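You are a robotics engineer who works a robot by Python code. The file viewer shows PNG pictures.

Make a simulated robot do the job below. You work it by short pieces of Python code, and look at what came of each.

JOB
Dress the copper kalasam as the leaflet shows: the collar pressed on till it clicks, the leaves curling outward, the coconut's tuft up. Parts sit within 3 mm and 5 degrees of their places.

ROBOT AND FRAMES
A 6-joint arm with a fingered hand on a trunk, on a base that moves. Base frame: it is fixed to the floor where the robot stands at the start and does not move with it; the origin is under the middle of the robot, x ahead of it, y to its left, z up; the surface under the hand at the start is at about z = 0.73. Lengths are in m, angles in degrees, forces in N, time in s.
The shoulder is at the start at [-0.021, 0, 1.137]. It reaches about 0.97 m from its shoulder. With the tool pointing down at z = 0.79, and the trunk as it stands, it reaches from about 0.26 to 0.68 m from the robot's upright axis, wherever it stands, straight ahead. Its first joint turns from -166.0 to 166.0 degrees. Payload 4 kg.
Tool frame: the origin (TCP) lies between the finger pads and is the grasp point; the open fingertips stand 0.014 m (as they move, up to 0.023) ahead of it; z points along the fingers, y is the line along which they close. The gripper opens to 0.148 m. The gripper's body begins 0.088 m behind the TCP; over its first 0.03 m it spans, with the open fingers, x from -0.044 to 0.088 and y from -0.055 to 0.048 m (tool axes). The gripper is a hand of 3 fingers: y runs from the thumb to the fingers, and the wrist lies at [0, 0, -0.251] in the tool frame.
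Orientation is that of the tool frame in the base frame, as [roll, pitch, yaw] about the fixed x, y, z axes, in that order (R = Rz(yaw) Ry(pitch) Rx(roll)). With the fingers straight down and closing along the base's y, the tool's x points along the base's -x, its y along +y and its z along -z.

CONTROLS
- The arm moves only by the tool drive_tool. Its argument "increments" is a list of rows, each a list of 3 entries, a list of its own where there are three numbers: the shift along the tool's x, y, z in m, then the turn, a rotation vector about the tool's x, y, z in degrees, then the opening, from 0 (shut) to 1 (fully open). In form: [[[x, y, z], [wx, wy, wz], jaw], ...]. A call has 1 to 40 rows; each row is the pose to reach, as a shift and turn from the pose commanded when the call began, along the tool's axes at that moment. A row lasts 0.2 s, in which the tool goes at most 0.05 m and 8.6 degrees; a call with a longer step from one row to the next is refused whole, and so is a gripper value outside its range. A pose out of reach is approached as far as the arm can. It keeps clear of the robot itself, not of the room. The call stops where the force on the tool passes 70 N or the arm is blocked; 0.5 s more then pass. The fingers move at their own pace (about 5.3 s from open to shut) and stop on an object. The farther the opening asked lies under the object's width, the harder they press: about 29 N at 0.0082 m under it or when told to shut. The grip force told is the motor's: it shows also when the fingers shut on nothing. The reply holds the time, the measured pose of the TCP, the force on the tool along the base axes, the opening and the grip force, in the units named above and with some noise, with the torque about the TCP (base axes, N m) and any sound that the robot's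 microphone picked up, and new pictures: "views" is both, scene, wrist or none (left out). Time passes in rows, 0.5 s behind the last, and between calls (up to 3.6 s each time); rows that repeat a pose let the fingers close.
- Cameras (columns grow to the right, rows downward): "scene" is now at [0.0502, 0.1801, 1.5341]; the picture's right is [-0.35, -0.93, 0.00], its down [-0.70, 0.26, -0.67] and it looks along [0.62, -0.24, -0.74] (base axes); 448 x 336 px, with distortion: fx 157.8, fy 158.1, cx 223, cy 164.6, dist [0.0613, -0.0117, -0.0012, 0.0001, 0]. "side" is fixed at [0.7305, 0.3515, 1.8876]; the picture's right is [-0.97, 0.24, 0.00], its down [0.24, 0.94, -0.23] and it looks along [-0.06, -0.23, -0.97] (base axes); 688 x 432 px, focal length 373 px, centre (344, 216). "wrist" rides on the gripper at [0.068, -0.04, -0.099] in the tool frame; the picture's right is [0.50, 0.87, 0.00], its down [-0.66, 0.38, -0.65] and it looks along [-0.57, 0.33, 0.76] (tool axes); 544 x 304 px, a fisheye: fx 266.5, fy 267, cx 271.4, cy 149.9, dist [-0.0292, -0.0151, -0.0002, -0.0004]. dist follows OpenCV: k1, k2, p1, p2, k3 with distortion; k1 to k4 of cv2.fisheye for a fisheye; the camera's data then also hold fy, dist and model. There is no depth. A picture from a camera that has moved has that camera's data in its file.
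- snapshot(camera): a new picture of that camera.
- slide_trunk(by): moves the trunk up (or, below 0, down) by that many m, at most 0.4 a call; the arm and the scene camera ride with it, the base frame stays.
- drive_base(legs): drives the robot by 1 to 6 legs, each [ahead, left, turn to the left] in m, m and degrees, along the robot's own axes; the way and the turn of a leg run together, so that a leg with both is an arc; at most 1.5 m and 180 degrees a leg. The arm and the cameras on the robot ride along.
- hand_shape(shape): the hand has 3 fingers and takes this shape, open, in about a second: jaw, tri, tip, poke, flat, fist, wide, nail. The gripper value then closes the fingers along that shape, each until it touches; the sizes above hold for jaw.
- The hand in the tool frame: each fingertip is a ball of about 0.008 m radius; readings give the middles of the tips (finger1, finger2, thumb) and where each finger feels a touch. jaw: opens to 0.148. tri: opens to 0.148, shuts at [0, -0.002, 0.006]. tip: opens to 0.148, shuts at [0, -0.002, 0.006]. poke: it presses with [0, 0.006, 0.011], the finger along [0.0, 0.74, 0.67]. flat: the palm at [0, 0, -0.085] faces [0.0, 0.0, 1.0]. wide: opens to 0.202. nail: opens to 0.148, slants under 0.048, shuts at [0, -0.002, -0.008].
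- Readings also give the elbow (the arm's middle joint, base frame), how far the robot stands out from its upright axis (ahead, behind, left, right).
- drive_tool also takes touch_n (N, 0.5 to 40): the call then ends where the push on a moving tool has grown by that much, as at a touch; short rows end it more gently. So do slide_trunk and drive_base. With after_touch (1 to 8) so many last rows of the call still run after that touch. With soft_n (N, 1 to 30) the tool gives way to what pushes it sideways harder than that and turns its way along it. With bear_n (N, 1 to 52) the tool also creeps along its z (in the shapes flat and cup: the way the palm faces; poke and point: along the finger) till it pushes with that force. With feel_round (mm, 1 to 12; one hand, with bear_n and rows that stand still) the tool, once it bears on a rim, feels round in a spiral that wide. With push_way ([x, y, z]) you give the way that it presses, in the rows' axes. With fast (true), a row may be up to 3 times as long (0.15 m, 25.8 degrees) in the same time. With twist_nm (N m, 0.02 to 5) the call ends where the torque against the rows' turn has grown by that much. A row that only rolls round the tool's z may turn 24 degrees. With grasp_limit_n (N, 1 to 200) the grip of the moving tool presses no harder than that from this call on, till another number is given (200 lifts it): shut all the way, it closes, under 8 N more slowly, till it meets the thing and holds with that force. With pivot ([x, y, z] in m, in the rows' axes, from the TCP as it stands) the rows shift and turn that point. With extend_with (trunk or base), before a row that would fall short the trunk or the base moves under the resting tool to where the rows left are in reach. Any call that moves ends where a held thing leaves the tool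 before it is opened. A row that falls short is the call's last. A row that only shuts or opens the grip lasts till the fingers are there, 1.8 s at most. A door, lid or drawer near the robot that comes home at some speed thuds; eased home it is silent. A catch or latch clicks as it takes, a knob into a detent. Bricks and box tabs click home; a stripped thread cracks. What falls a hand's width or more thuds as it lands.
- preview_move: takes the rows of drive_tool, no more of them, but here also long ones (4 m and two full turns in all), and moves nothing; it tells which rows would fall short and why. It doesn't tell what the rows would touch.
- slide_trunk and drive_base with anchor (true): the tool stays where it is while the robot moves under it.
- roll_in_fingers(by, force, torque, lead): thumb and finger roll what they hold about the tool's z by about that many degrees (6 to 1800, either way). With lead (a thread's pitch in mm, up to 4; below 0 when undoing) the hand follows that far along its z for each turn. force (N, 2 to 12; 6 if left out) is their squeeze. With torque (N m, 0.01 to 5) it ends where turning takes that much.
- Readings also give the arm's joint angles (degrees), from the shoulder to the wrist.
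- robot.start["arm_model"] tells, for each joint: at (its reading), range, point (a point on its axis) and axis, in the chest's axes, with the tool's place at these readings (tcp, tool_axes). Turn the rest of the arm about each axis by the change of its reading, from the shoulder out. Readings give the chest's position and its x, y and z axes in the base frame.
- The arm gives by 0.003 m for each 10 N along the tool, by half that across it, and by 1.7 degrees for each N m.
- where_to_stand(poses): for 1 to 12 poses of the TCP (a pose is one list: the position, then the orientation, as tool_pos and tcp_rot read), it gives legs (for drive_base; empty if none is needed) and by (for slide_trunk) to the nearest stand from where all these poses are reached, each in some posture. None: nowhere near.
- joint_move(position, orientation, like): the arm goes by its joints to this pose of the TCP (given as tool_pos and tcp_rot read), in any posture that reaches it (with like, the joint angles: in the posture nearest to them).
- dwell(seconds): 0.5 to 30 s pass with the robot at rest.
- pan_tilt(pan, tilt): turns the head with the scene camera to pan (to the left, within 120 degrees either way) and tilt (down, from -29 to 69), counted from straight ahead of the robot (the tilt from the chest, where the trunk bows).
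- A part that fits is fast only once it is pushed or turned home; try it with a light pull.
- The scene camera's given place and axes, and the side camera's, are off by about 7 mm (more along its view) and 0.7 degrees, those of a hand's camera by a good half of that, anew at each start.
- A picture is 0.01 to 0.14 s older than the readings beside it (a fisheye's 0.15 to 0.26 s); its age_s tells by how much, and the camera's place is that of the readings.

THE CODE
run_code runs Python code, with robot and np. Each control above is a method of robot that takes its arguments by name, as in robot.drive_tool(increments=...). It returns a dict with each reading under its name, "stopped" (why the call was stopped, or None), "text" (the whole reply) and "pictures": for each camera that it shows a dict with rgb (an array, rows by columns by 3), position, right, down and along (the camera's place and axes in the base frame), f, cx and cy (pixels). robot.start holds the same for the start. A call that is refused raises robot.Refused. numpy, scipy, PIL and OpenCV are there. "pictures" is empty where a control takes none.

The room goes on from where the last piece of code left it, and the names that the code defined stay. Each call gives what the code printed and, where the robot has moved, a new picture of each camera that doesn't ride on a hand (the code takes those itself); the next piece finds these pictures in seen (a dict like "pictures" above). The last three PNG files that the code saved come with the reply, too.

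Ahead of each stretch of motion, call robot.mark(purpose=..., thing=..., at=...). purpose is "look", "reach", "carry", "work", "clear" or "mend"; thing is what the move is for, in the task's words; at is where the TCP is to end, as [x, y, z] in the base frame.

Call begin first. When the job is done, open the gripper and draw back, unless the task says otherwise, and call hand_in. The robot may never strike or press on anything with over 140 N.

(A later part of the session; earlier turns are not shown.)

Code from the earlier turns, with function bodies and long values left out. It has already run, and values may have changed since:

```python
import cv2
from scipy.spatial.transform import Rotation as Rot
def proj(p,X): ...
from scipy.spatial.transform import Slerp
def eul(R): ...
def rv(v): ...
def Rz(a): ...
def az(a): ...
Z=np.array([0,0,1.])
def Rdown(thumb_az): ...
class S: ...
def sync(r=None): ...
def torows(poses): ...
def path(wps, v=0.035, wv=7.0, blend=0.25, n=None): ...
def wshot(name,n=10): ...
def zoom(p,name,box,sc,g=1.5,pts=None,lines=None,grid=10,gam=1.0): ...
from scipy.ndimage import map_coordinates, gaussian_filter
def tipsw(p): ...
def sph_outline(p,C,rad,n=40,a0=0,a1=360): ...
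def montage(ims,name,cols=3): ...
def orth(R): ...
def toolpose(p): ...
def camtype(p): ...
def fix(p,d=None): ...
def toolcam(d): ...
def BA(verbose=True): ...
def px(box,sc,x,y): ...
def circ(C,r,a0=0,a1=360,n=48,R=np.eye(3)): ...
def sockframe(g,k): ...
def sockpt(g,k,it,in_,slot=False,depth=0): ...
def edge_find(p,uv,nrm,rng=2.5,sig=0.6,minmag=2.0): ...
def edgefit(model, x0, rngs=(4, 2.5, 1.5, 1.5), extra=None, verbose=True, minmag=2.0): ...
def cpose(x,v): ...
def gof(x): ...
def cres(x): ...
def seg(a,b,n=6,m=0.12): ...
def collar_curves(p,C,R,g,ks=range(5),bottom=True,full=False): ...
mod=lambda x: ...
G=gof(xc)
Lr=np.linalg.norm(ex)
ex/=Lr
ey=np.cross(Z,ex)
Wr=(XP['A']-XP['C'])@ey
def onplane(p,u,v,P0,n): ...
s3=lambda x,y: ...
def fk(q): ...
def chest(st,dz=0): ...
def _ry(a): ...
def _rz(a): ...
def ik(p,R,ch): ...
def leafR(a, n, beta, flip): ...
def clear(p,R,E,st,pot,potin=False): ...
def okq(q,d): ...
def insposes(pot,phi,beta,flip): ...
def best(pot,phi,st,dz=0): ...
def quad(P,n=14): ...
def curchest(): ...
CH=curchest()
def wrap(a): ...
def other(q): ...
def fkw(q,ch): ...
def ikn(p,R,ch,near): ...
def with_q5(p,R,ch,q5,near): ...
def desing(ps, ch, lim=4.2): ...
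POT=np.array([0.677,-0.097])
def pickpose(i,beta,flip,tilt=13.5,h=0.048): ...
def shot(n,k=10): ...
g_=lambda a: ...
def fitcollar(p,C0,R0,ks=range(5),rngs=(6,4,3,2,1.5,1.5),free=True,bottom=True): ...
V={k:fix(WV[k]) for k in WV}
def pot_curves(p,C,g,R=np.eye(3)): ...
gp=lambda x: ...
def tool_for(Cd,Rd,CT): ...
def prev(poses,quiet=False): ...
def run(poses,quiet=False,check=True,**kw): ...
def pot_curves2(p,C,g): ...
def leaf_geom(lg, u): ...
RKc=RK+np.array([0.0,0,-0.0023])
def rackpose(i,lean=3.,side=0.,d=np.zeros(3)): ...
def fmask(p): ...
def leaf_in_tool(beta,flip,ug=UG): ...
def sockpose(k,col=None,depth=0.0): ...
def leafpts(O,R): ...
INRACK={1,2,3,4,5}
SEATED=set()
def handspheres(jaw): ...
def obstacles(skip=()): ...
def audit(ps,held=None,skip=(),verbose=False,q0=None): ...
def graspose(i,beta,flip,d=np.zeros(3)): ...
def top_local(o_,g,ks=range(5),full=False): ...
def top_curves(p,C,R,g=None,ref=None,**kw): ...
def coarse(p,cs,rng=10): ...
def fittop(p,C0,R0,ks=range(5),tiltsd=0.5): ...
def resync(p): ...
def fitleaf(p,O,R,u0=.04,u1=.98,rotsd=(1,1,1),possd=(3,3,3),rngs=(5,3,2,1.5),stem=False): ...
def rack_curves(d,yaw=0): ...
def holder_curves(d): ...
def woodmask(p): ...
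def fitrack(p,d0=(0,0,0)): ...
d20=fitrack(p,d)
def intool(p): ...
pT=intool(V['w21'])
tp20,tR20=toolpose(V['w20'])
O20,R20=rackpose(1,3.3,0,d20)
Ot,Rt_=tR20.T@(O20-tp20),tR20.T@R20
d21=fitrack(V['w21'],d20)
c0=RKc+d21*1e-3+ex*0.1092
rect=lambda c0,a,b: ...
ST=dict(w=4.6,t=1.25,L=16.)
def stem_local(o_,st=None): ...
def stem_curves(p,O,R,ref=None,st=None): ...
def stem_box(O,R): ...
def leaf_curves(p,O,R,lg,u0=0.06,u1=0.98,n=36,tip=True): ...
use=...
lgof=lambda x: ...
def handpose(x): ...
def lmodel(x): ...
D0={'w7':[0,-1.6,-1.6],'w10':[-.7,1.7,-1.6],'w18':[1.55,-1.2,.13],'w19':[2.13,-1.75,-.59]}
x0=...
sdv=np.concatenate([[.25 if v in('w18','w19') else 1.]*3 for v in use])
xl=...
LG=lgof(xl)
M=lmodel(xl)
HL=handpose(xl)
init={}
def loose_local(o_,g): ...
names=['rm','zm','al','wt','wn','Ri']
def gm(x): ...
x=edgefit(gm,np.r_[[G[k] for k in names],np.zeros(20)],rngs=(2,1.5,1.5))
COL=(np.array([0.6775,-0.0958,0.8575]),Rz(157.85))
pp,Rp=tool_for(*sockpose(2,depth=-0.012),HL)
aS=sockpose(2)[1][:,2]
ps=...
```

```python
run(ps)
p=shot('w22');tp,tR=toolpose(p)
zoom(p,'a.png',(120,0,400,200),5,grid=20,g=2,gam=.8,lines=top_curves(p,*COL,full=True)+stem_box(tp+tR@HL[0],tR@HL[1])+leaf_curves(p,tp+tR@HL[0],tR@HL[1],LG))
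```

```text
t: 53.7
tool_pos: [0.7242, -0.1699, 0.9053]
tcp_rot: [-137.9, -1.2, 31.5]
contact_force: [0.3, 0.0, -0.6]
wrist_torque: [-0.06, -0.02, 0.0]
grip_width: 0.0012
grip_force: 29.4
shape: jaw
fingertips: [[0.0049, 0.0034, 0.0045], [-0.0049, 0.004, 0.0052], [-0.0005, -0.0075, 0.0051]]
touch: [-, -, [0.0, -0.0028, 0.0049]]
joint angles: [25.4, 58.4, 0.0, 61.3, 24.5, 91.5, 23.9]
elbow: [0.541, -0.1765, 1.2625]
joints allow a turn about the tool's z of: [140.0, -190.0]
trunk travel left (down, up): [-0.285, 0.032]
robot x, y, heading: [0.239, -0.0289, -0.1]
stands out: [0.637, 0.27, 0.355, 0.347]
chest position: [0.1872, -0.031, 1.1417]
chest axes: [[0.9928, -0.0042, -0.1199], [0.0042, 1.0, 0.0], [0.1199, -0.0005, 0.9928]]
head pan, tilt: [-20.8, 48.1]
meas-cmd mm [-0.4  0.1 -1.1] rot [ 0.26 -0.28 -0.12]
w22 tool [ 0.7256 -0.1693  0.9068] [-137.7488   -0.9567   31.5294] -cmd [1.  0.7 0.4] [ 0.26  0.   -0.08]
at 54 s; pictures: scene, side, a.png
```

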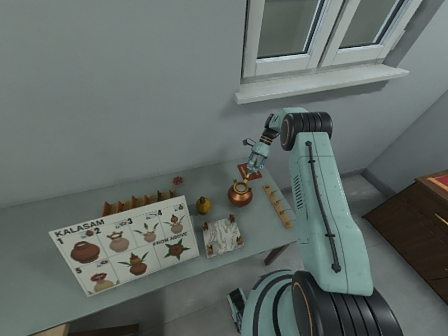

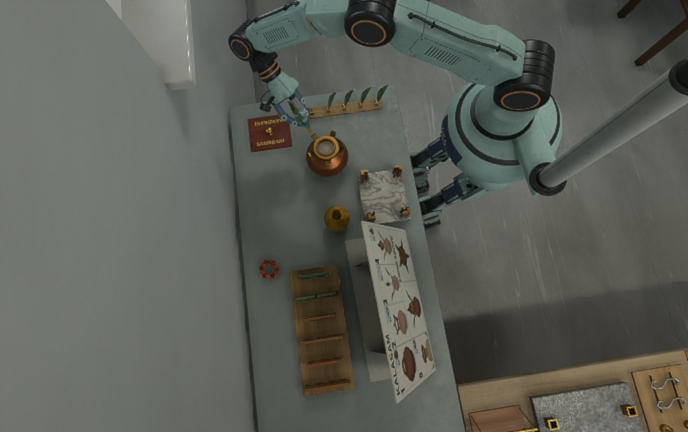

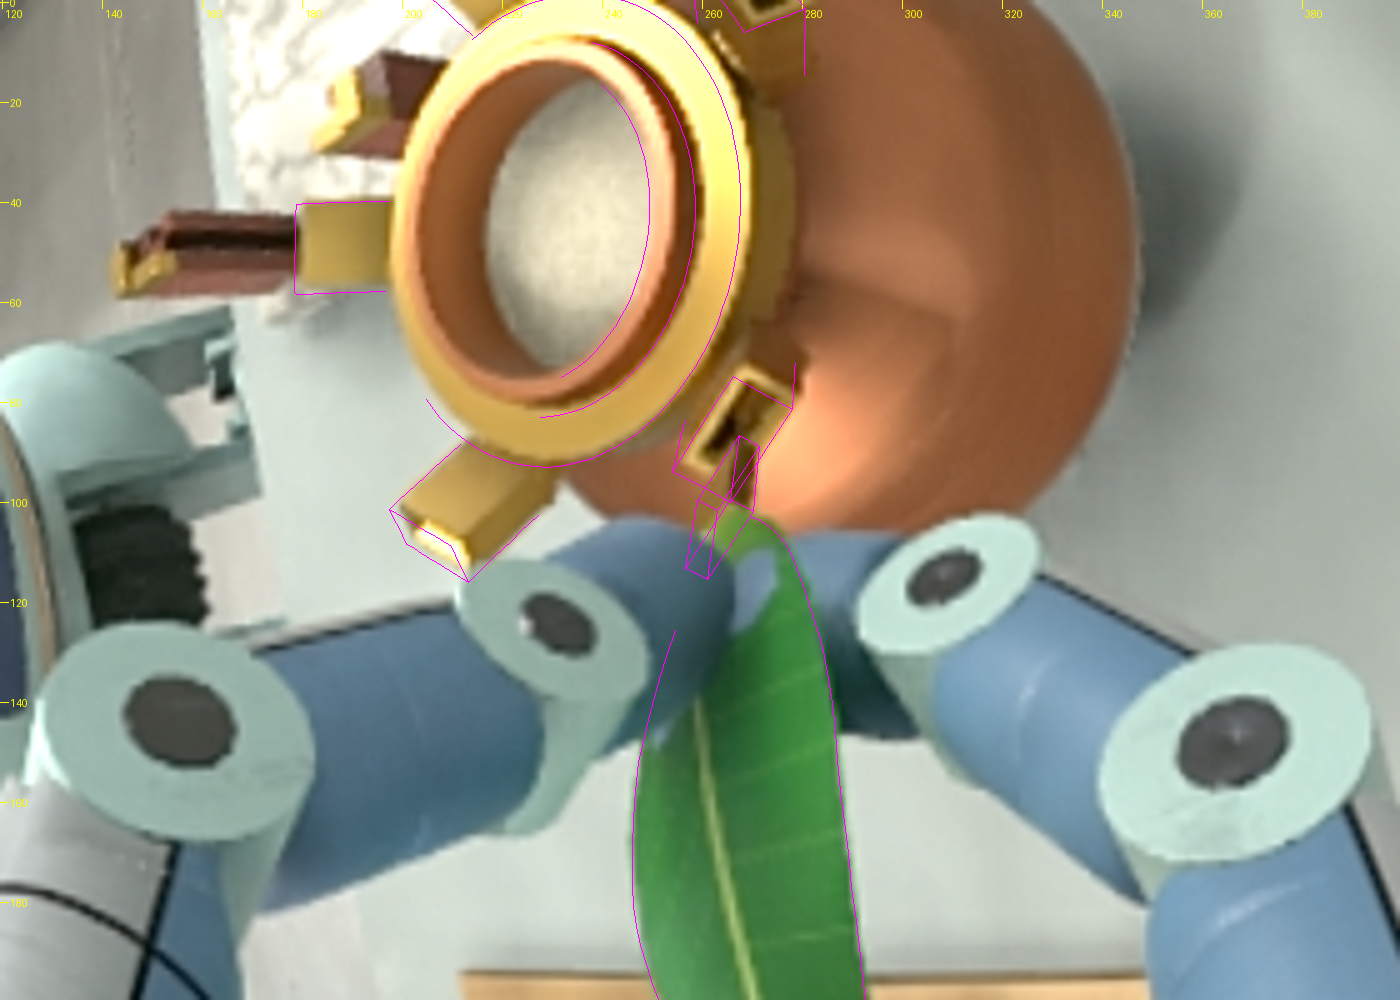

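```python
def polymask(p,polys,base=True,dil=3):
    fmask(p);m=p['raw']['mask'].astype(np.uint8)
    for P_ in polys: 
        mm=np.zeros_like(m);cv2.fillConvexPoly(mm,cv2.convexHull(proj(p,P_).round().astype(np.int32)),1);m|=cv2.dilate(mm,np.ones((dil,dil),np.uint8))
    a=gaussian_filter(p['rgb'],(1,1,0));gr=(a[...,1]>a[...,0]*1.25)&(a[...,1]>a[...,2]*1.25)
    p['raw']['mask']=(m|cv2.dilate(gr.astype(np.uint8),np.ones((5,5),np.uint8)))>0
def slot_lines(k,col):
    O,R=sockpose(k,col);cn=np.array([(1,1,0),(1,-1,0),(-1,-1,0),(-1,1,0),(1,1,0)])
    return [O+(cn*[6.3,2.85,0]*1e-3)@R.T]
def measure(p,k,HL,col0=None,name='a.png'):
    tp,tR=toolpose(p);O,R=tp+tR@HL[0],tR@HL[1]
    polymask(p,[np.vstack(stem_box(O,R))])
    col=fittop(p,*(col0 or COL));So,Sr=sockpose(k,col)
    print('collar',col[0]*1e3,eul(col[1]));print('stem tip in socket frame (t,n,axis) mm',(Sr.T@(O-So)*1e3).round(2),'rot',np.degrees(Rot.from_matrix(Sr.T@R).as_rotvec()).round(2))
    u,v=proj(p,(So+O)/2)[0].astype(int);u2,v2=proj(p,col[0])[0].astype(int);bx=(u-25,v-25,u+25,v+25)
    montage([zoom(p,None,bx,12,grid=5,g=2,gam=.8),zoom(p,None,bx,12,grid=5,g=2,gam=.8,lines=stem_box(O,R)+slot_lines(k,col)+top_curves(p,*col,full=True)),
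             zoom(p,None,(u2-75,max(v2-75,0),u2+75,max(v2-75,0)+150),4,grid=20,g=1.6,gam=.8,lines=top_curves(p,*col,full=True)),
             zoom(p,None,(120,0,420,300),2,grid=20,g=2,gam=.8,lines=leaf_curves(p,O,R,LG))],name,2)
    return col
col=measure(p,2,HL)
```

```text
fit [677.96 -94.61 855.88   0.27   0.52   0.46] sd [0.27 0.13 0.33 0.21 0.21 0.13] n [198] med px 0.2
collar [677.9561 -94.6127 855.8825] [ -0.0566  -0.5782 158.3083]
stem tip in socket frame (t,n,axis) mm [ 0.24 -1.34 14.34] rot [ 0.28  0.68 -0.15]
at 54 s; pictures: a.png
```

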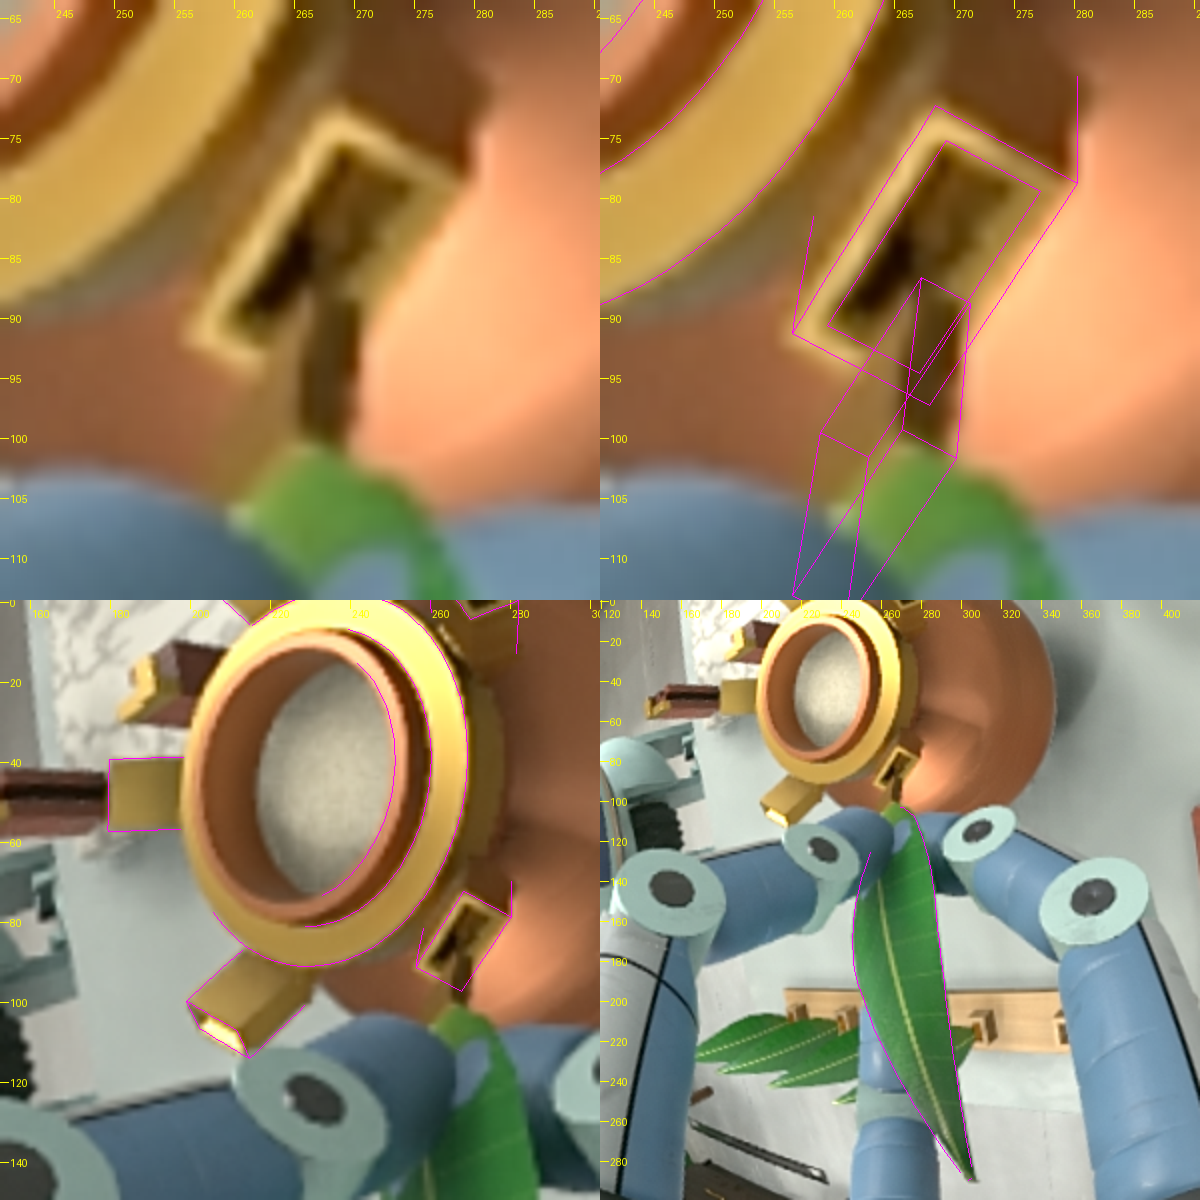

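```python
def steer(p,k,col,HL,dists,lat=(0,0),rot=False):
    tp,tR=toolpose(p);So,Sr=sockpose(k,col);out=[]
    Rn=Sr@HL[1].T if rot else tR
    for d_ in dists:
        pn=So+Sr@np.array([lat[0],lat[1],d_])*1e-3-Rn@HL[0];out.append((S.p+pn-tp,Rn@tR.T@S.R,S.jaw))
    return out
run(steer(p,2,col,HL,[10,6,3,2]),quiet=True);print(S.r['contact_force'])
p=shot('w23');col=measure(p,2,HL,col)
```

```text
meas-cmd mm [ 1.3 -0.1 -1. ] rot [ 0.24 -0.06 -0.11]
[-0.1, 1.1, -0.5]
w23 tool [ 0.723  -0.1635  0.8956] [-137.9058   -1.1016   31.503 ] -cmd [ 1.8  0.7 -0.4] [ 0.21 -0.2  -0.11]
fit [679.35 -96.84 857.36  -0.18  -0.31  -0.11] sd [0.21 0.11 0.26 0.15 0.17 0.11] n [207] med px 0.17
collar [679.3489 -96.8361 857.3638] [ -0.0081  -0.2231 158.201 ]
stem tip in socket frame (t,n,axis) mm [-0.89  0.1  -1.37] rot [ 0.12  0.61 -0.11]
at 55 s; pictures: scene, side, a.png
```

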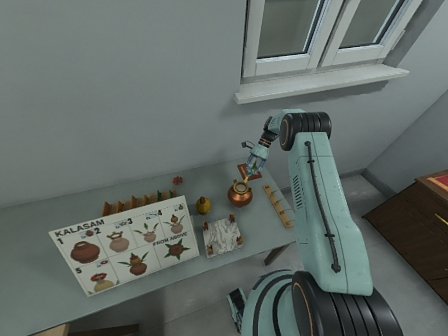

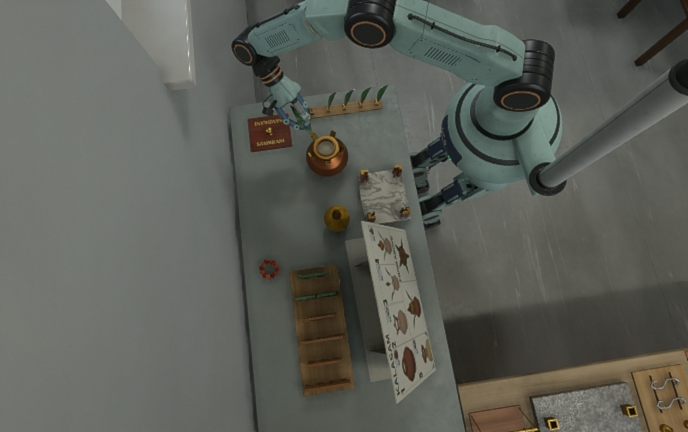

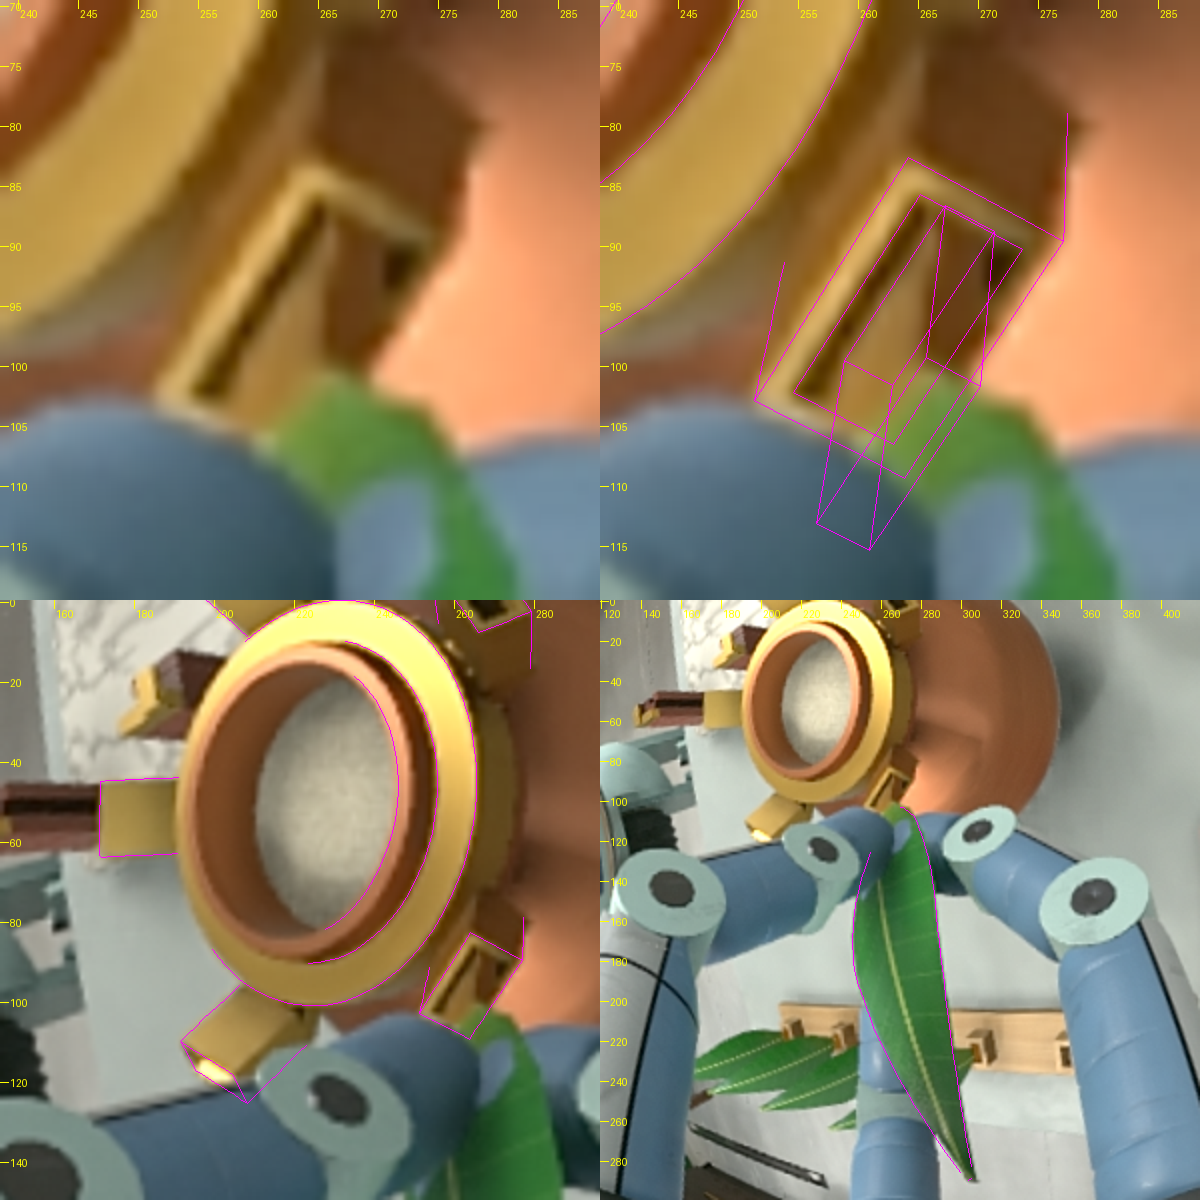

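```python
ps=steer(p,2,col,HL,np.arange(-3,-20,-1.5),lat=(-0.3,0));Rk=S.R.copy()
r=run(ps,touch_n=4);S.R=Rk
p=shot('w24');col=measure(p,2,HL,col)
```

```text
t: 57.8
tool_pos: [0.7147, -0.156, 0.8828]
tcp_rot: [-137.8, -1.0, 31.5]
contact_force: [0.6, -0.1, -0.3]
wrist_torque: [0.0, 0.0, 0.01]
grip_width: 0.0012
grip_force: 28.5
shape: jaw
fingertips: [[0.0049, 0.0034, 0.0045], [-0.0049, 0.004, 0.0052], [-0.0005, -0.0075, 0.0051]]
touch: [-, -, [0.0002, -0.002, 0.0052]]
joint angles: [24.6, 58.2, 0.0, 65.8, 25.0, 87.3, 22.8]
elbow: [0.5411, -0.172, 1.2641]
joints allow a turn about the tool's z of: [150.0, -190.0]
trunk travel left (down, up): [-0.285, 0.031]
robot x, y, heading: [0.239, -0.0289, -0.1]
stands out: [0.628, 0.269, 0.355, 0.334]
chest position: [0.1873, -0.031, 1.1417]
chest axes: [[0.9928, -0.0041, -0.12], [0.0042, 1.0, 0.0001], [0.12, -0.0006, 0.9928]]
head pan, tilt: [-20.8, 48.1]
stopped in row 12: the force on the tool changed by as much as was asked; the commanded pose now lies on the row's line, as far along as the tool got
meas-cmd mm [ 0.1 -1.1  0.9] rot [ 0.24 -0.06 -0.11]
synced; stopped: stopped in row 12: the force on the tool changed by as much as was asked; the commanded pose now lies on the row's line, as far along as the tool got
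w24 tool [ 0.7159 -0.1563  0.8832] [-137.8732   -0.9638   31.5681] -cmd [ 1.2 -0.3  0.4] [ 0.16 -0.07 -0.05]
fit [678.15 -96.43 855.99   0.02   0.03   0.09] sd [0.2  0.11 0.25 0.16 0.16 0.11] n [184] med px 0.18
collar [678.1458 -96.4346 855.9932] [ -0.0174  -0.2564 158.2896]
stem tip in socket frame (t,n,axis) mm [  0.56  -0.04 -15.45] rot [ 0.12  0.52 -0.21]
at 58 s; pictures: scene, side, a.png
```

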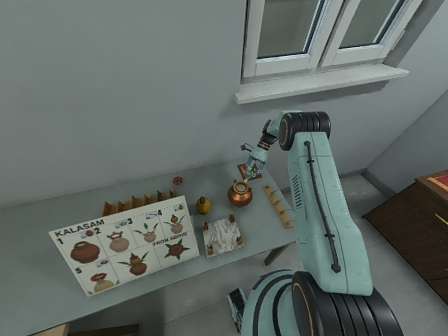

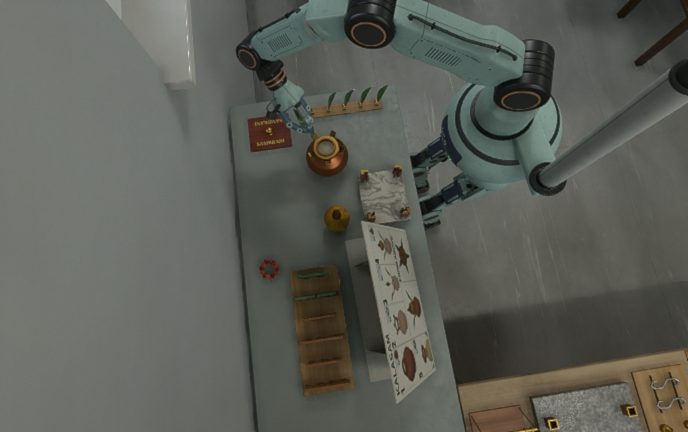

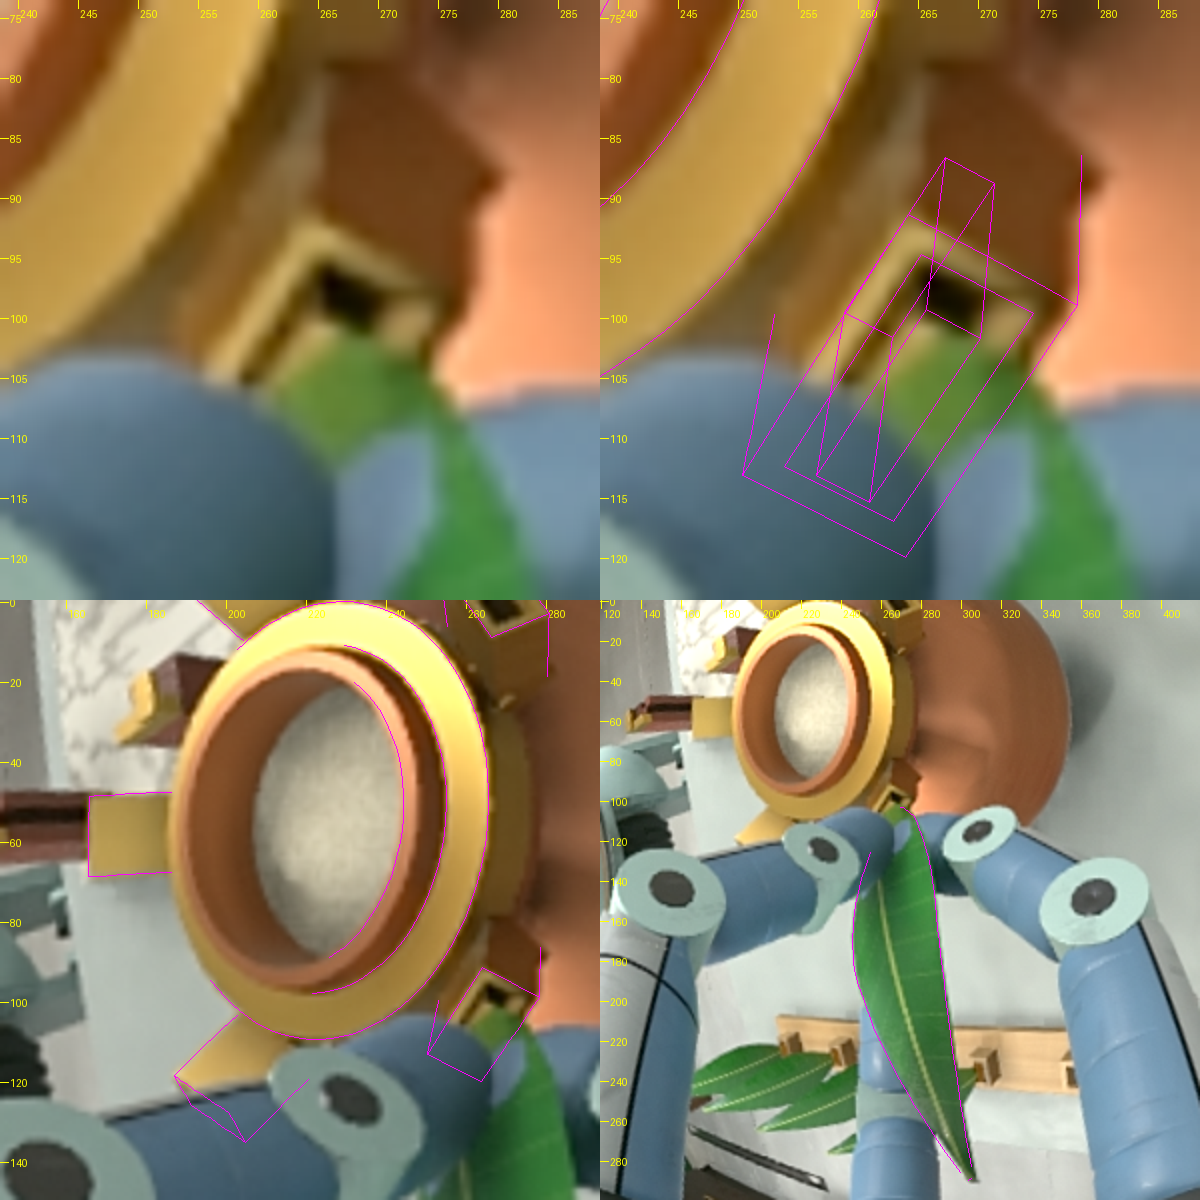

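```python
robot.mark(purpose='work',thing='leaf',at=list(map(float,S.p)))
aS=sockpose(2,col)[1][:,2]
r=run([(S.p-aS*0.0009*k,S.R,0) for k in range(1,7)],touch_n=8,quiet=True);S.R=Rk
print([l for l in r['text'].split('\n') if l.startswith(('heard','contact','stopped'))])
p=shot('w25');col=measure(p,2,HL,col)
```

```text
meas-cmd mm [ 1.9 -2.7  4.1] rot [ 0.24 -0.06 -0.11]
synced; stopped: stopped in row 6: the force on the tool changed by as much as was asked; the commanded pose now lies on the row's line, as far along as the tool got
['contact_force: [1.5, -1.9, 0.2]', "stopped in row 6: the force on the tool changed by as much as was asked; the commanded pose now lies on the row's line, as far along as the tool got"]
w25 tool [ 0.716  -0.1562  0.8831] [-137.8739   -0.968    31.5663] -cmd [ 1.2 -0.3  0.4] [ 0.16 -0.07 -0.05]
fit [678.13 -96.52 855.97  -0.14   0.08   0.01] sd [0.18 0.1  0.23 0.17 0.16 0.1 ] n [183] med px 0.16
collar [678.1313 -96.5221 855.9717] [  0.1375  -0.2788 158.2956]
stem tip in socket frame (t,n,axis) mm [  0.34  -0.04 -15.62] rot [ 0.04  0.64 -0.12]
at 60 s; pictures: scene, side, a.png
```

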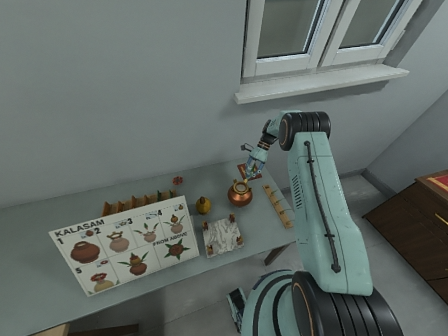

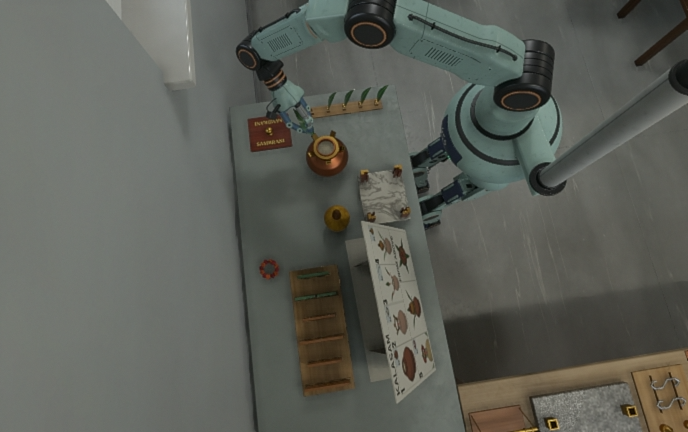

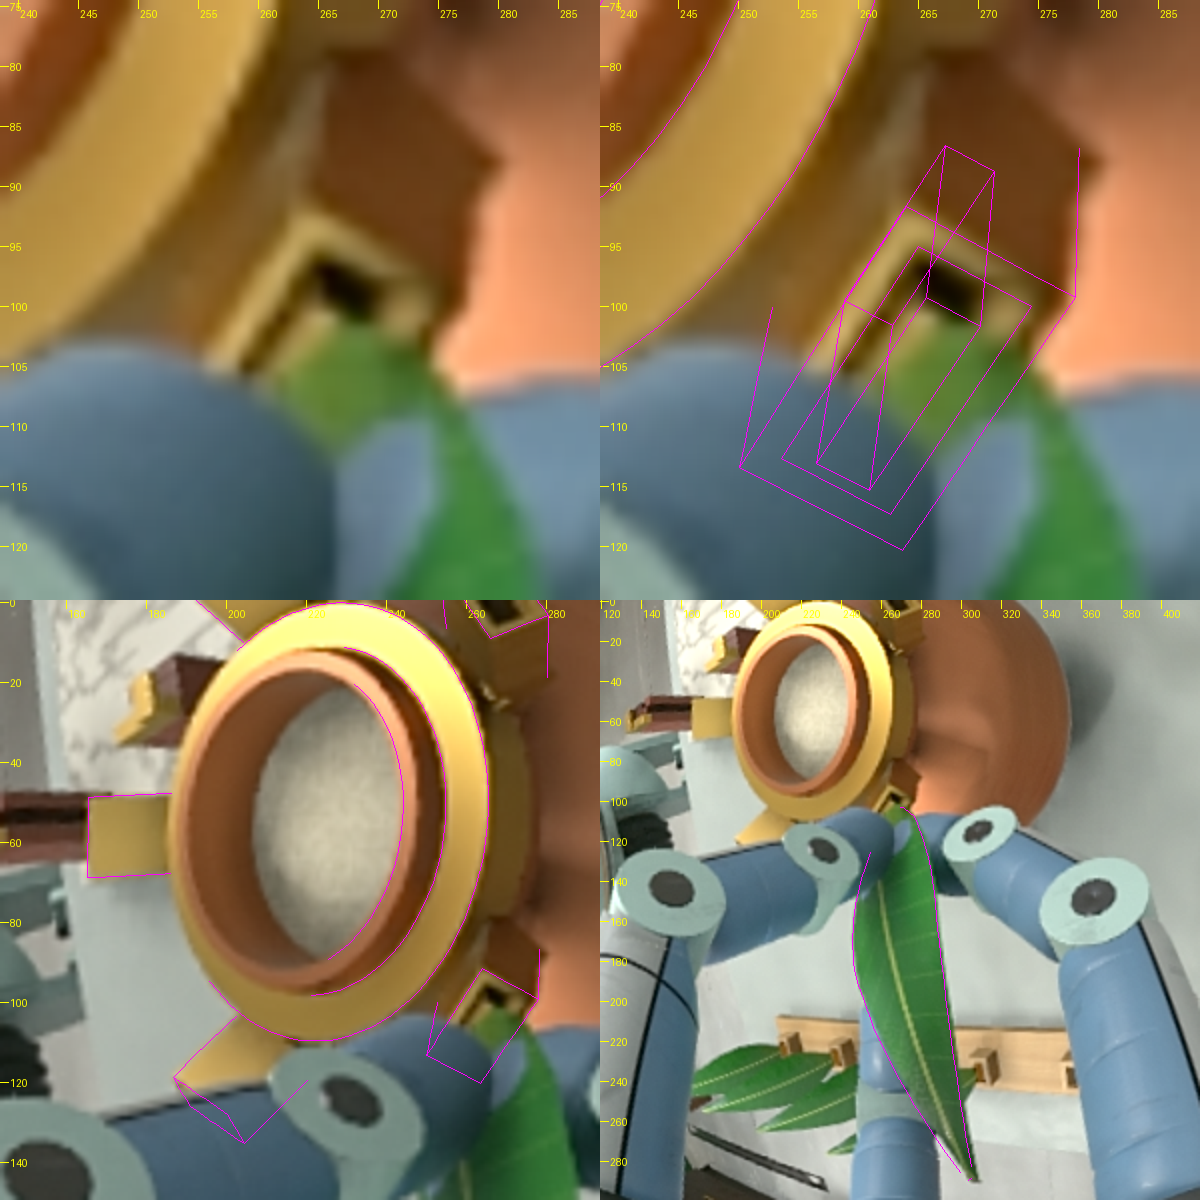

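```python
COL=(np.array([0.678,-0.096,0.8565]),Rz(158.2));SEATED.add(2)
def leaf_in_tool(beta,flip):
    c0=np.array([0,-0.002,0.005]);R=np.array([[-1,0,0],[0,1,0],[0,0,-1.]])@rv([3.6,0,0]);O=np.array([0,0.0001,0.043])-c0
    if flip>0: R=Rz(180)@R;O=Rz(180)@O
    B=rv([0,beta,0]);return c0+B@O,B@R
def graspose(i,beta,flip,d=np.array([1.,-1.2,0])): return tool_for(*rackpose(i,6.2,0,d),leaf_in_tool(beta,flip))
print(leaf_in_tool(0,-1)[1])
def chord(HL): return leafpts(*HL)[13]-np.array([0,-.002,.005])
def retreat(HL,jaw=0.2,f=1.3):
    ch_=S.R@chord(HL);nn=S.R@HL[1][:,1];p0,R0=S.p.copy(),S.R.copy();S_j=S.jaw;S.jaw=jaw
    ps=[(p0,R0,jaw)]+path([(p0+ch_*.5-nn*0.001,R0,jaw+.02),(p0+ch_*f+nn*0.004,R0,jaw+.02)],v=0.025);S.jaw=S_j;return ps
ps=retreat(HL);audit(ps)
robot.mark(purpose='clear',thing='leaf',at=list(map(float,ps[-1][0])))
run(ps,quiet=True)
p=shot('w26');polymask(p,[]);col=fittop(p,*COL)
zoom(p,'a.png',(150,0,400,200),5,grid=20,g=2,gam=.8,lines=leaf_curves(p,*sockpose(2,col,0.0155),LG)+top_curves(p,*col))
for k,flip in((3,-1),(4,-1),(0,1),(1,-1),(1,1)):
    for beta in(0,10,15,20,25,30):
        pp,Rp=tool_for(*sockpose(k,depth=0.0155),leaf_in_tool(beta,flip));o=[]
        for pq in(pp,pp+sockpose(k)[1][:,2]*.045,pp+Rp@chord(leaf_in_tool(beta,flip))*1.3):
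            q,d_,E=ik(pq,Rp,CH);o.append((None if q is None else q[3:].round(0).tolist(),round(float(d_),3),None if q is None else round(float(min(clear(pq,Rp,E,(0.239,-0.029),POT).values())),3)))
        print(k,flip,beta,o)
```

```text
[[-1.      0.      0.    ]
 [ 0.      0.998  -0.0628]
 [ 0.     -0.0628 -0.998 ]]
rows 7 max step [1. 3. 0. 9. 0. 5. 2.] min [24. 58.  0. 33. 24. 87. 23.] max [ 28.  70.   0.  66.  25. 108.  29.] end [ 28.  70.   0.  33.  24. 108.  29.]
close: [('hand', 'S2', 5, 0), ('hand', 'pot', 17, 0)]
meas-cmd mm [-0.2 -0.   2.5] rot [ 0.24 -0.06 -0.11]
w26 tool [ 0.7583 -0.2258  0.9376] [-137.8774   -1.0117   31.5289] -cmd [1.1 0.5 2.6] [ 0.18 -0.11 -0.09]
fit [678.68 -98.27 859.39  -0.06   0.34   0.1 ] sd [0.86 0.5  0.87 0.31 0.27 0.21] n [131] med px 0.12
3 -1 0 [([44.0, -10.0, 102.0, -13.0], 0.696, 0.041), ([24.0, -11.0, 116.0, -15.0], 0.72, 0.015), (None, 0.769, None)]
3 -1 10 [([51.0, -18.0, 97.0, -11.0], 0.684, 0.059), ([36.0, -18.0, 108.0, -14.0], 0.708, 0.032), (None, 0.758, None)]
3 -1 15 [([54.0, -22.0, 95.0, -9.0], 0.677, 0.069), ([41.0, -22.0, 105.0, -13.0], 0.702, 0.043), (None, 0.751, None)]
3 -1 20 [([57.0, -26.0, 93.0, -7.0], 0.67, 0.081), ([45.0, -26.0, 102.0, -11.0], 0.695, 0.054), (None, 0.744, None)]
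3 -1 25 [([60.0, -30.0, 91.0, -5.0], 0.663, 0.093), ([49.0, -30.0, 99.0, -9.0], 0.687, 0.067), (None, 0.737, None)]
3 -1 30 [([62.0, -34.0, 90.0, -3.0], 0.655, 0.086), ([53.0, -34.0, 97.0, -7.0], 0.679, 0.08), (None, 0.728, None)]
4 -1 0 [([102.0, -48.0, 60.0, -30.0], 0.512, 0.033), ([100.0, -45.0, 65.0, -32.0], 0.52, 0.049), ([95.0, -41.0, 71.0, -33.0], 0.544, 0.016)]
4 -1 10 [([111.0, -61.0, 53.0, -17.0], 0.471, 0.016), ([109.0, -56.0, 58.0, -21.0], 0.48, 0.035), ([104.0, -50.0, 63.0, -24.0], 0.505, 0.002)]
4 -1 15 [([115.0, -69.0, 51.0, -9.0], 0.451, 0.015), ([113.0, -63.0, 55.0, -15.0], 0.46, 0.033), ([108.0, -56.0, 60.0, -18.0], 0.486, -0.002)]
4 -1 20 [([119.0, -77.0, 50.0, -1.0], 0.431, 0.02), ([117.0, -70.0, 53.0, -7.0], 0.44, 0.034), ([112.0, -63.0, 58.0, -12.0], 0.466, -0.004)]
4 -1 25 [([123.0, -86.0, 50.0, 8.0], 0.412, 0.03), ([121.0, -79.0, 52.0, 1.0], 0.42, 0.038), ([116.0, -70.0, 56.0, -5.0], 0.447, -0.004)]
4 -1 30 [([126.0, -95.0, 51.0, 16.0], 0.394, 0.043), ([125.0, -87.0, 52.0, 9.0], 0.401, 0.044), ([120.0, -78.0, 56.0, 2.0], 0.427, -0.001)]
0 1 0 [([152.0, -156.0, 49.0, -176.0], 0.252, 0.056), ([157.0, -151.0, 46.0, -179.0], 0.221, 0.057), ([164.0, -143.0, 47.0, -178.0], 0.177, 0.014)]
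0 1 10 [([147.0, -132.0, 47.0, 172.0], 0.277, 0.052), ([152.0, -125.0, 45.0, 168.0], 0.248, 0.085), ([159.0, -117.0, 46.0, 168.0], 0.209, 0.046)]
0 1 15 [([145.0, -121.0, 47.0, 165.0], 0.293, 0.05), ([149.0, -114.0, 46.0, 161.0], 0.265, 0.092), ([156.0, -106.0, 47.0, 162.0], 0.228, 0.065)]
0 1 20 [([141.0, -110.0, 48.0, 158.0], 0.311, 0.048), ([146.0, -104.0, 48.0, 154.0], 0.284, 0.09), ([152.0, -96.0, 49.0, 156.0], 0.248, 0.085)]
0 1 25 [([138.0, -101.0, 50.0, 152.0], 0.33, 0.046), ([143.0, -95.0, 50.0, 149.0], 0.303, 0.082), ([149.0, -88.0, 52.0, 150.0], 0.269, 0.096)]
0 1 30 [([134.0, -92.0, 52.0, 146.0], 0.35, 0.043), ([139.0, -87.0, 53.0, 144.0], 0.324, 0.075), ([145.0, -80.0, 55.0, 146.0], 0.29, 0.086)]
1 -1 0 [([125.0, 78.0, 48.0, 20.0], 0.402, 0.135), ([126.0, 71.0, 50.0, 24.0], 0.398, 0.174), ([125.0, 63.0, 54.0, 26.0], 0.403, 0.223)]
1 -1 10 [([116.0, 63.0, 54.0, 34.0], 0.446, 0.144), ([117.0, 57.0, 57.0, 36.0], 0.442, 0.183), ([116.0, 52.0, 61.0, 36.0], 0.446, 0.23)]
1 -1 15 [([112.0, 57.0, 58.0, 39.0], 0.468, 0.148), ([112.0, 52.0, 62.0, 41.0], 0.464, 0.186), ([112.0, 47.0, 66.0, 41.0], 0.467, 0.234)]
1 -1 20 [([107.0, 51.0, 63.0, 44.0], 0.49, 0.152), ([108.0, 48.0, 66.0, 45.0], 0.485, 0.19), ([107.0, 43.0, 70.0, 44.0], 0.488, 0.236)]
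1 -1 25 [([102.0, 47.0, 67.0, 47.0], 0.512, 0.155), ([103.0, 44.0, 71.0, 48.0], 0.506, 0.193), ([103.0, 40.0, 75.0, 47.0], 0.508, 0.236)]
1 -1 30 [([97.0, 44.0, 72.0, 50.0], 0.533, 0.159), ([99.0, 41.0, 76.0, 51.0], 0.527, 0.196), ([99.0, 37.0, 79.0, 49.0], 0.527, 0.236)]
1 1 0 [([125.0, 78.0, 48.0, -160.0], 0.401, 0.134), ([126.0, 71.0, 50.0, -155.0], 0.397, 0.174), ([125.0, 63.0, 54.0, -154.0], 0.402, 0.196)]
1 1 10 [([133.0, 98.0, 45.0, -178.0], 0.358, 0.124), ([134.0, 89.0, 46.0, -171.0], 0.353, 0.165), ([133.0, 79.0, 49.0, -168.0], 0.358, 0.175)]
1 1 15 [([137.0, 110.0, 46.0, 172.0], 0.338, 0.119), ([138.0, 99.0, 46.0, 180.0], 0.332, 0.16), ([137.0, 88.0, 48.0, -176.0], 0.336, 0.166)]
1 1 20 [([140.0, 120.0, 49.0, 163.0], 0.318, 0.113), ([141.0, 110.0, 47.0, 170.0], 0.311, 0.15), ([141.0, 98.0, 49.0, 175.0], 0.315, 0.155)]
1 1 25 [([143.0, 131.0, 53.0, 155.0], 0.301, 0.102), ([145.0, 121.0, 50.0, 161.0], 0.292, 0.13), ([144.0, 108.0, 50.0, 166.0], 0.294, 0.134)]
1 1 30 [([146.0, 140.0, 58.0, 149.0], 0.285, 0.09), ([148.0, 131.0, 54.0, 153.0], 0.274, 0.112), ([148.0, 118.0, 53.0, 157.0], 0.274, 0.114)]
at 62 s; pictures: scene, side, a.png
```

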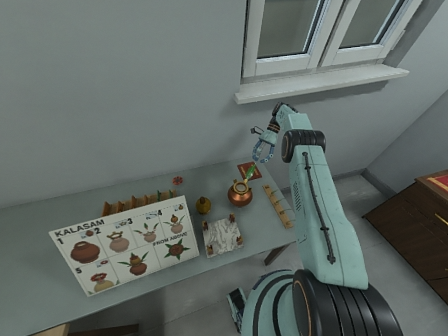

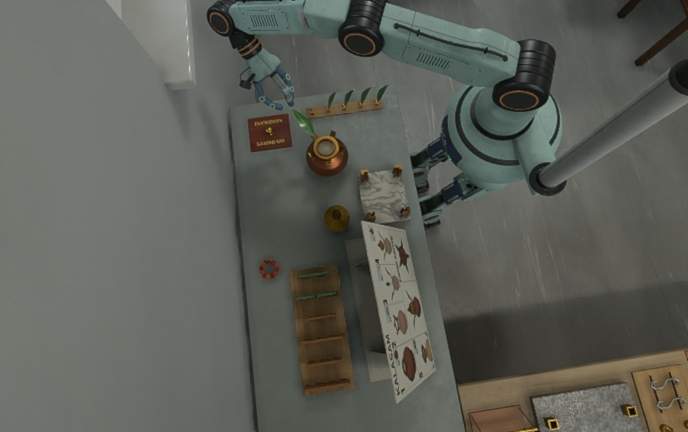

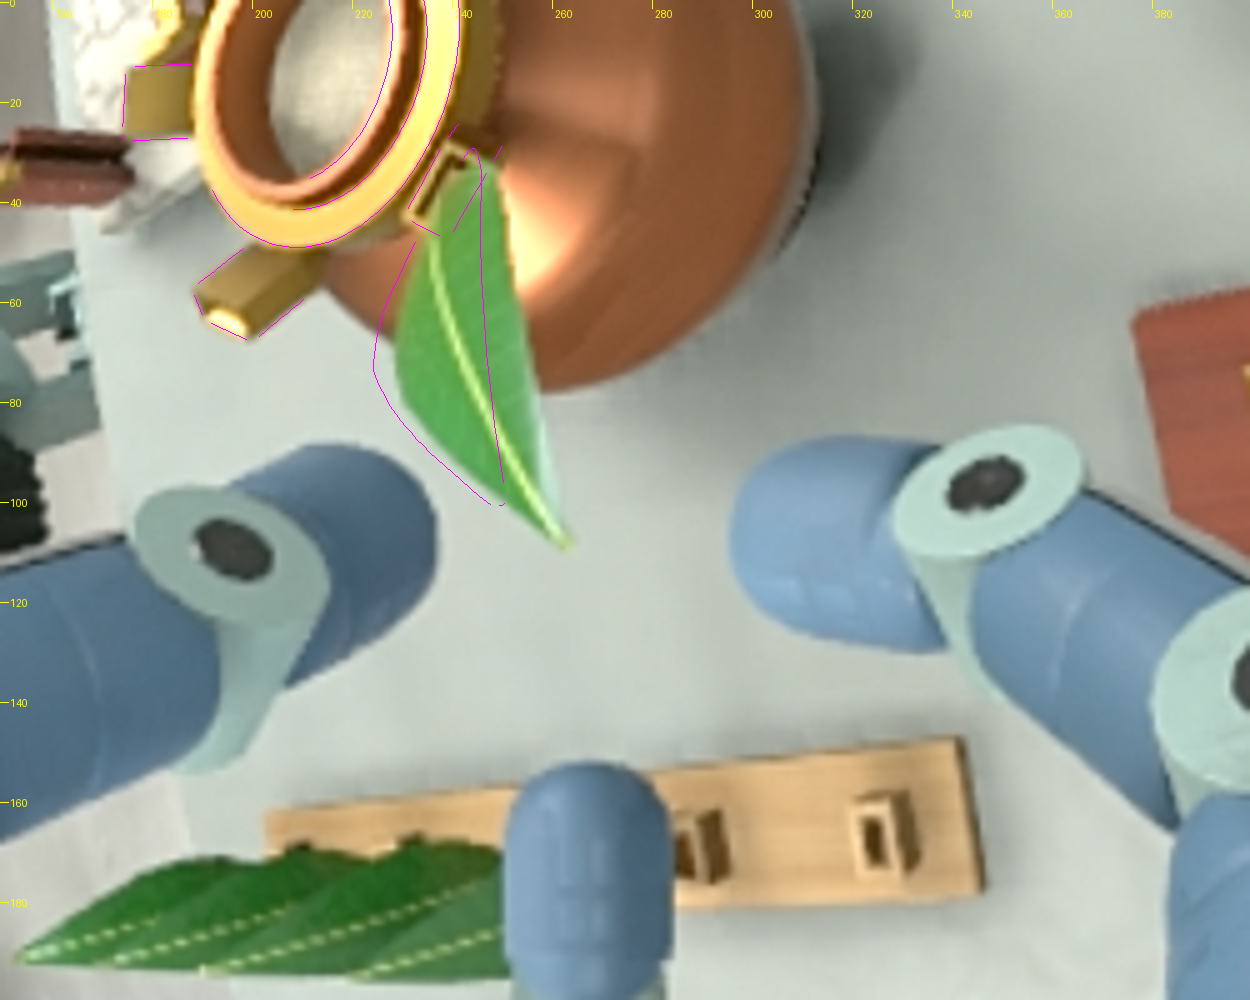

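```python
def seatedpose(k,col,droop=3.,side=0.,depth=15.5):
    O,R=sockpose(k,col,depth*1e-3);Rn=R@rv([-droop,side,0]);return O+R[:,2]*0.007-Rn[:,2]*0.007,Rn
p['raw'].pop('mask',None)
x=edgefit(lambda x:[(p,leaf_curves(p,*seatedpose(2,col,*x),LG,.1,.98,50))],[4,0,15.5],rngs=(4,3,2,1.5),extra=lambda x:[(x[2]-15.5)/1])
zoom(p,'a.png',(200,10,290,120),8,grid=20,g=2,gam=.8,lines=leaf_curves(p,*seatedpose(2,col,*x),LG))
zoom(V['w13'],'b.png',(165,70,245,140),12,g=2,gam=.8)
resync(p);HN=leaf_in_tool(25,-1)
pg,Rg=graspose(2,25,-1);chw=Rg@chord(HN);print(pg,chord(HN))
def mid(Ra,Rb,t): return Slerp([0,1],Rot.from_matrix([Ra,Rb]))(t).as_matrix()
app=Rg@np.array([0,.008,-.06])
ps=path([([0.74,-0.30,0.91],mid(S.R,Rg,.35),0.2),(pg+app,Rg,0.2),(pg,Rg,0.17)],wv=8,v=0.028);audit(ps,verbose=True);prev(ps)
```

```text
fit [ 4.18  0.54 15.14] sd [0.09 0.21 0.54] n [95] med px 0.26
[ 0.6265 -0.2776  0.7814] [-0.0304  0.0169 -0.0652]
0 [ 0.757 -0.233  0.935] [ 29.  70.   0.  33.  25. 108.  32.] 0.712
1 [ 0.753 -0.246  0.93 ] [ 31.  70.   0.  34.  26. 107.  37.] 0.711
2 [ 0.75  -0.26   0.925] [ 33.  70.   0.  35.  28. 105.  43.] 0.71
3 [ 0.747 -0.273  0.92 ] [ 35.  69.   0.  37.  29. 103.  49.] 0.708
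4 [ 0.743 -0.287  0.915] [ 36.  69.   0.  38.  30. 101.  54.] 0.705
5 [ 0.737 -0.296  0.909] [38. 67.  0. 43. 31. 97. 59.] 0.698
6 [ 0.727 -0.3    0.902] [39. 64.  0. 51. 31. 92. 63.] 0.683
7 [ 0.714 -0.3    0.895] [40. 61.  0. 59. 32. 86. 67.] 0.664
8 [ 0.7   -0.3    0.887] [41. 58.  0. 66. 33. 81. 71.] 0.645
9 [ 0.687 -0.3    0.88 ] [42. 56.  0. 73. 35. 76. 75.] 0.625
10 [ 0.674 -0.301  0.872] [43. 53.  0. 79. 36. 71. 79.] 0.606
11 [ 0.661 -0.301  0.865] [44. 52.  0. 84. 37. 66. 83.] 0.586
12 [ 0.648 -0.301  0.857] [45. 50.  0. 89. 38. 61. 87.] 0.567
13 [ 0.635 -0.301  0.85 ] [46. 48.  0. 94. 40. 56. 91.] 0.549
14 [ 0.622 -0.301  0.842] [46. 47.  0. 98. 41. 52. 96.] 0.531
15 [ 0.614 -0.299  0.831] [ 46.  47.   0. 101.  43.  48.  99.] 0.518
16 [ 0.615 -0.292  0.814] [ 45.  48.   0. 102.  45.  45. 100.] 0.514
17 [ 0.623 -0.282  0.791] [ 43.  51.   0. 101.  47.  43.  99.] 0.517
18 [ 0.627 -0.278  0.781] [ 43.  52.   0. 101.  48.  42.  98.] 0.519
rows 19 max step [2. 3. 0. 8. 2. 6. 6.] min [28. 47.  0. 33. 24. 42. 29.] max [ 46.  70.   0. 102.  48. 108. 100.] end [ 43.  52.   0. 101.  48.  42.  98.]
close: [('hand', 'L2', -3, 14), ('hand', 'S2', 15, 0), ('hand', 'L3', 18, 18), ('hand', 'table', 27, 18)]
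every row is in reach
at 62 s; pictures: scene, side, a.png, b.png
```

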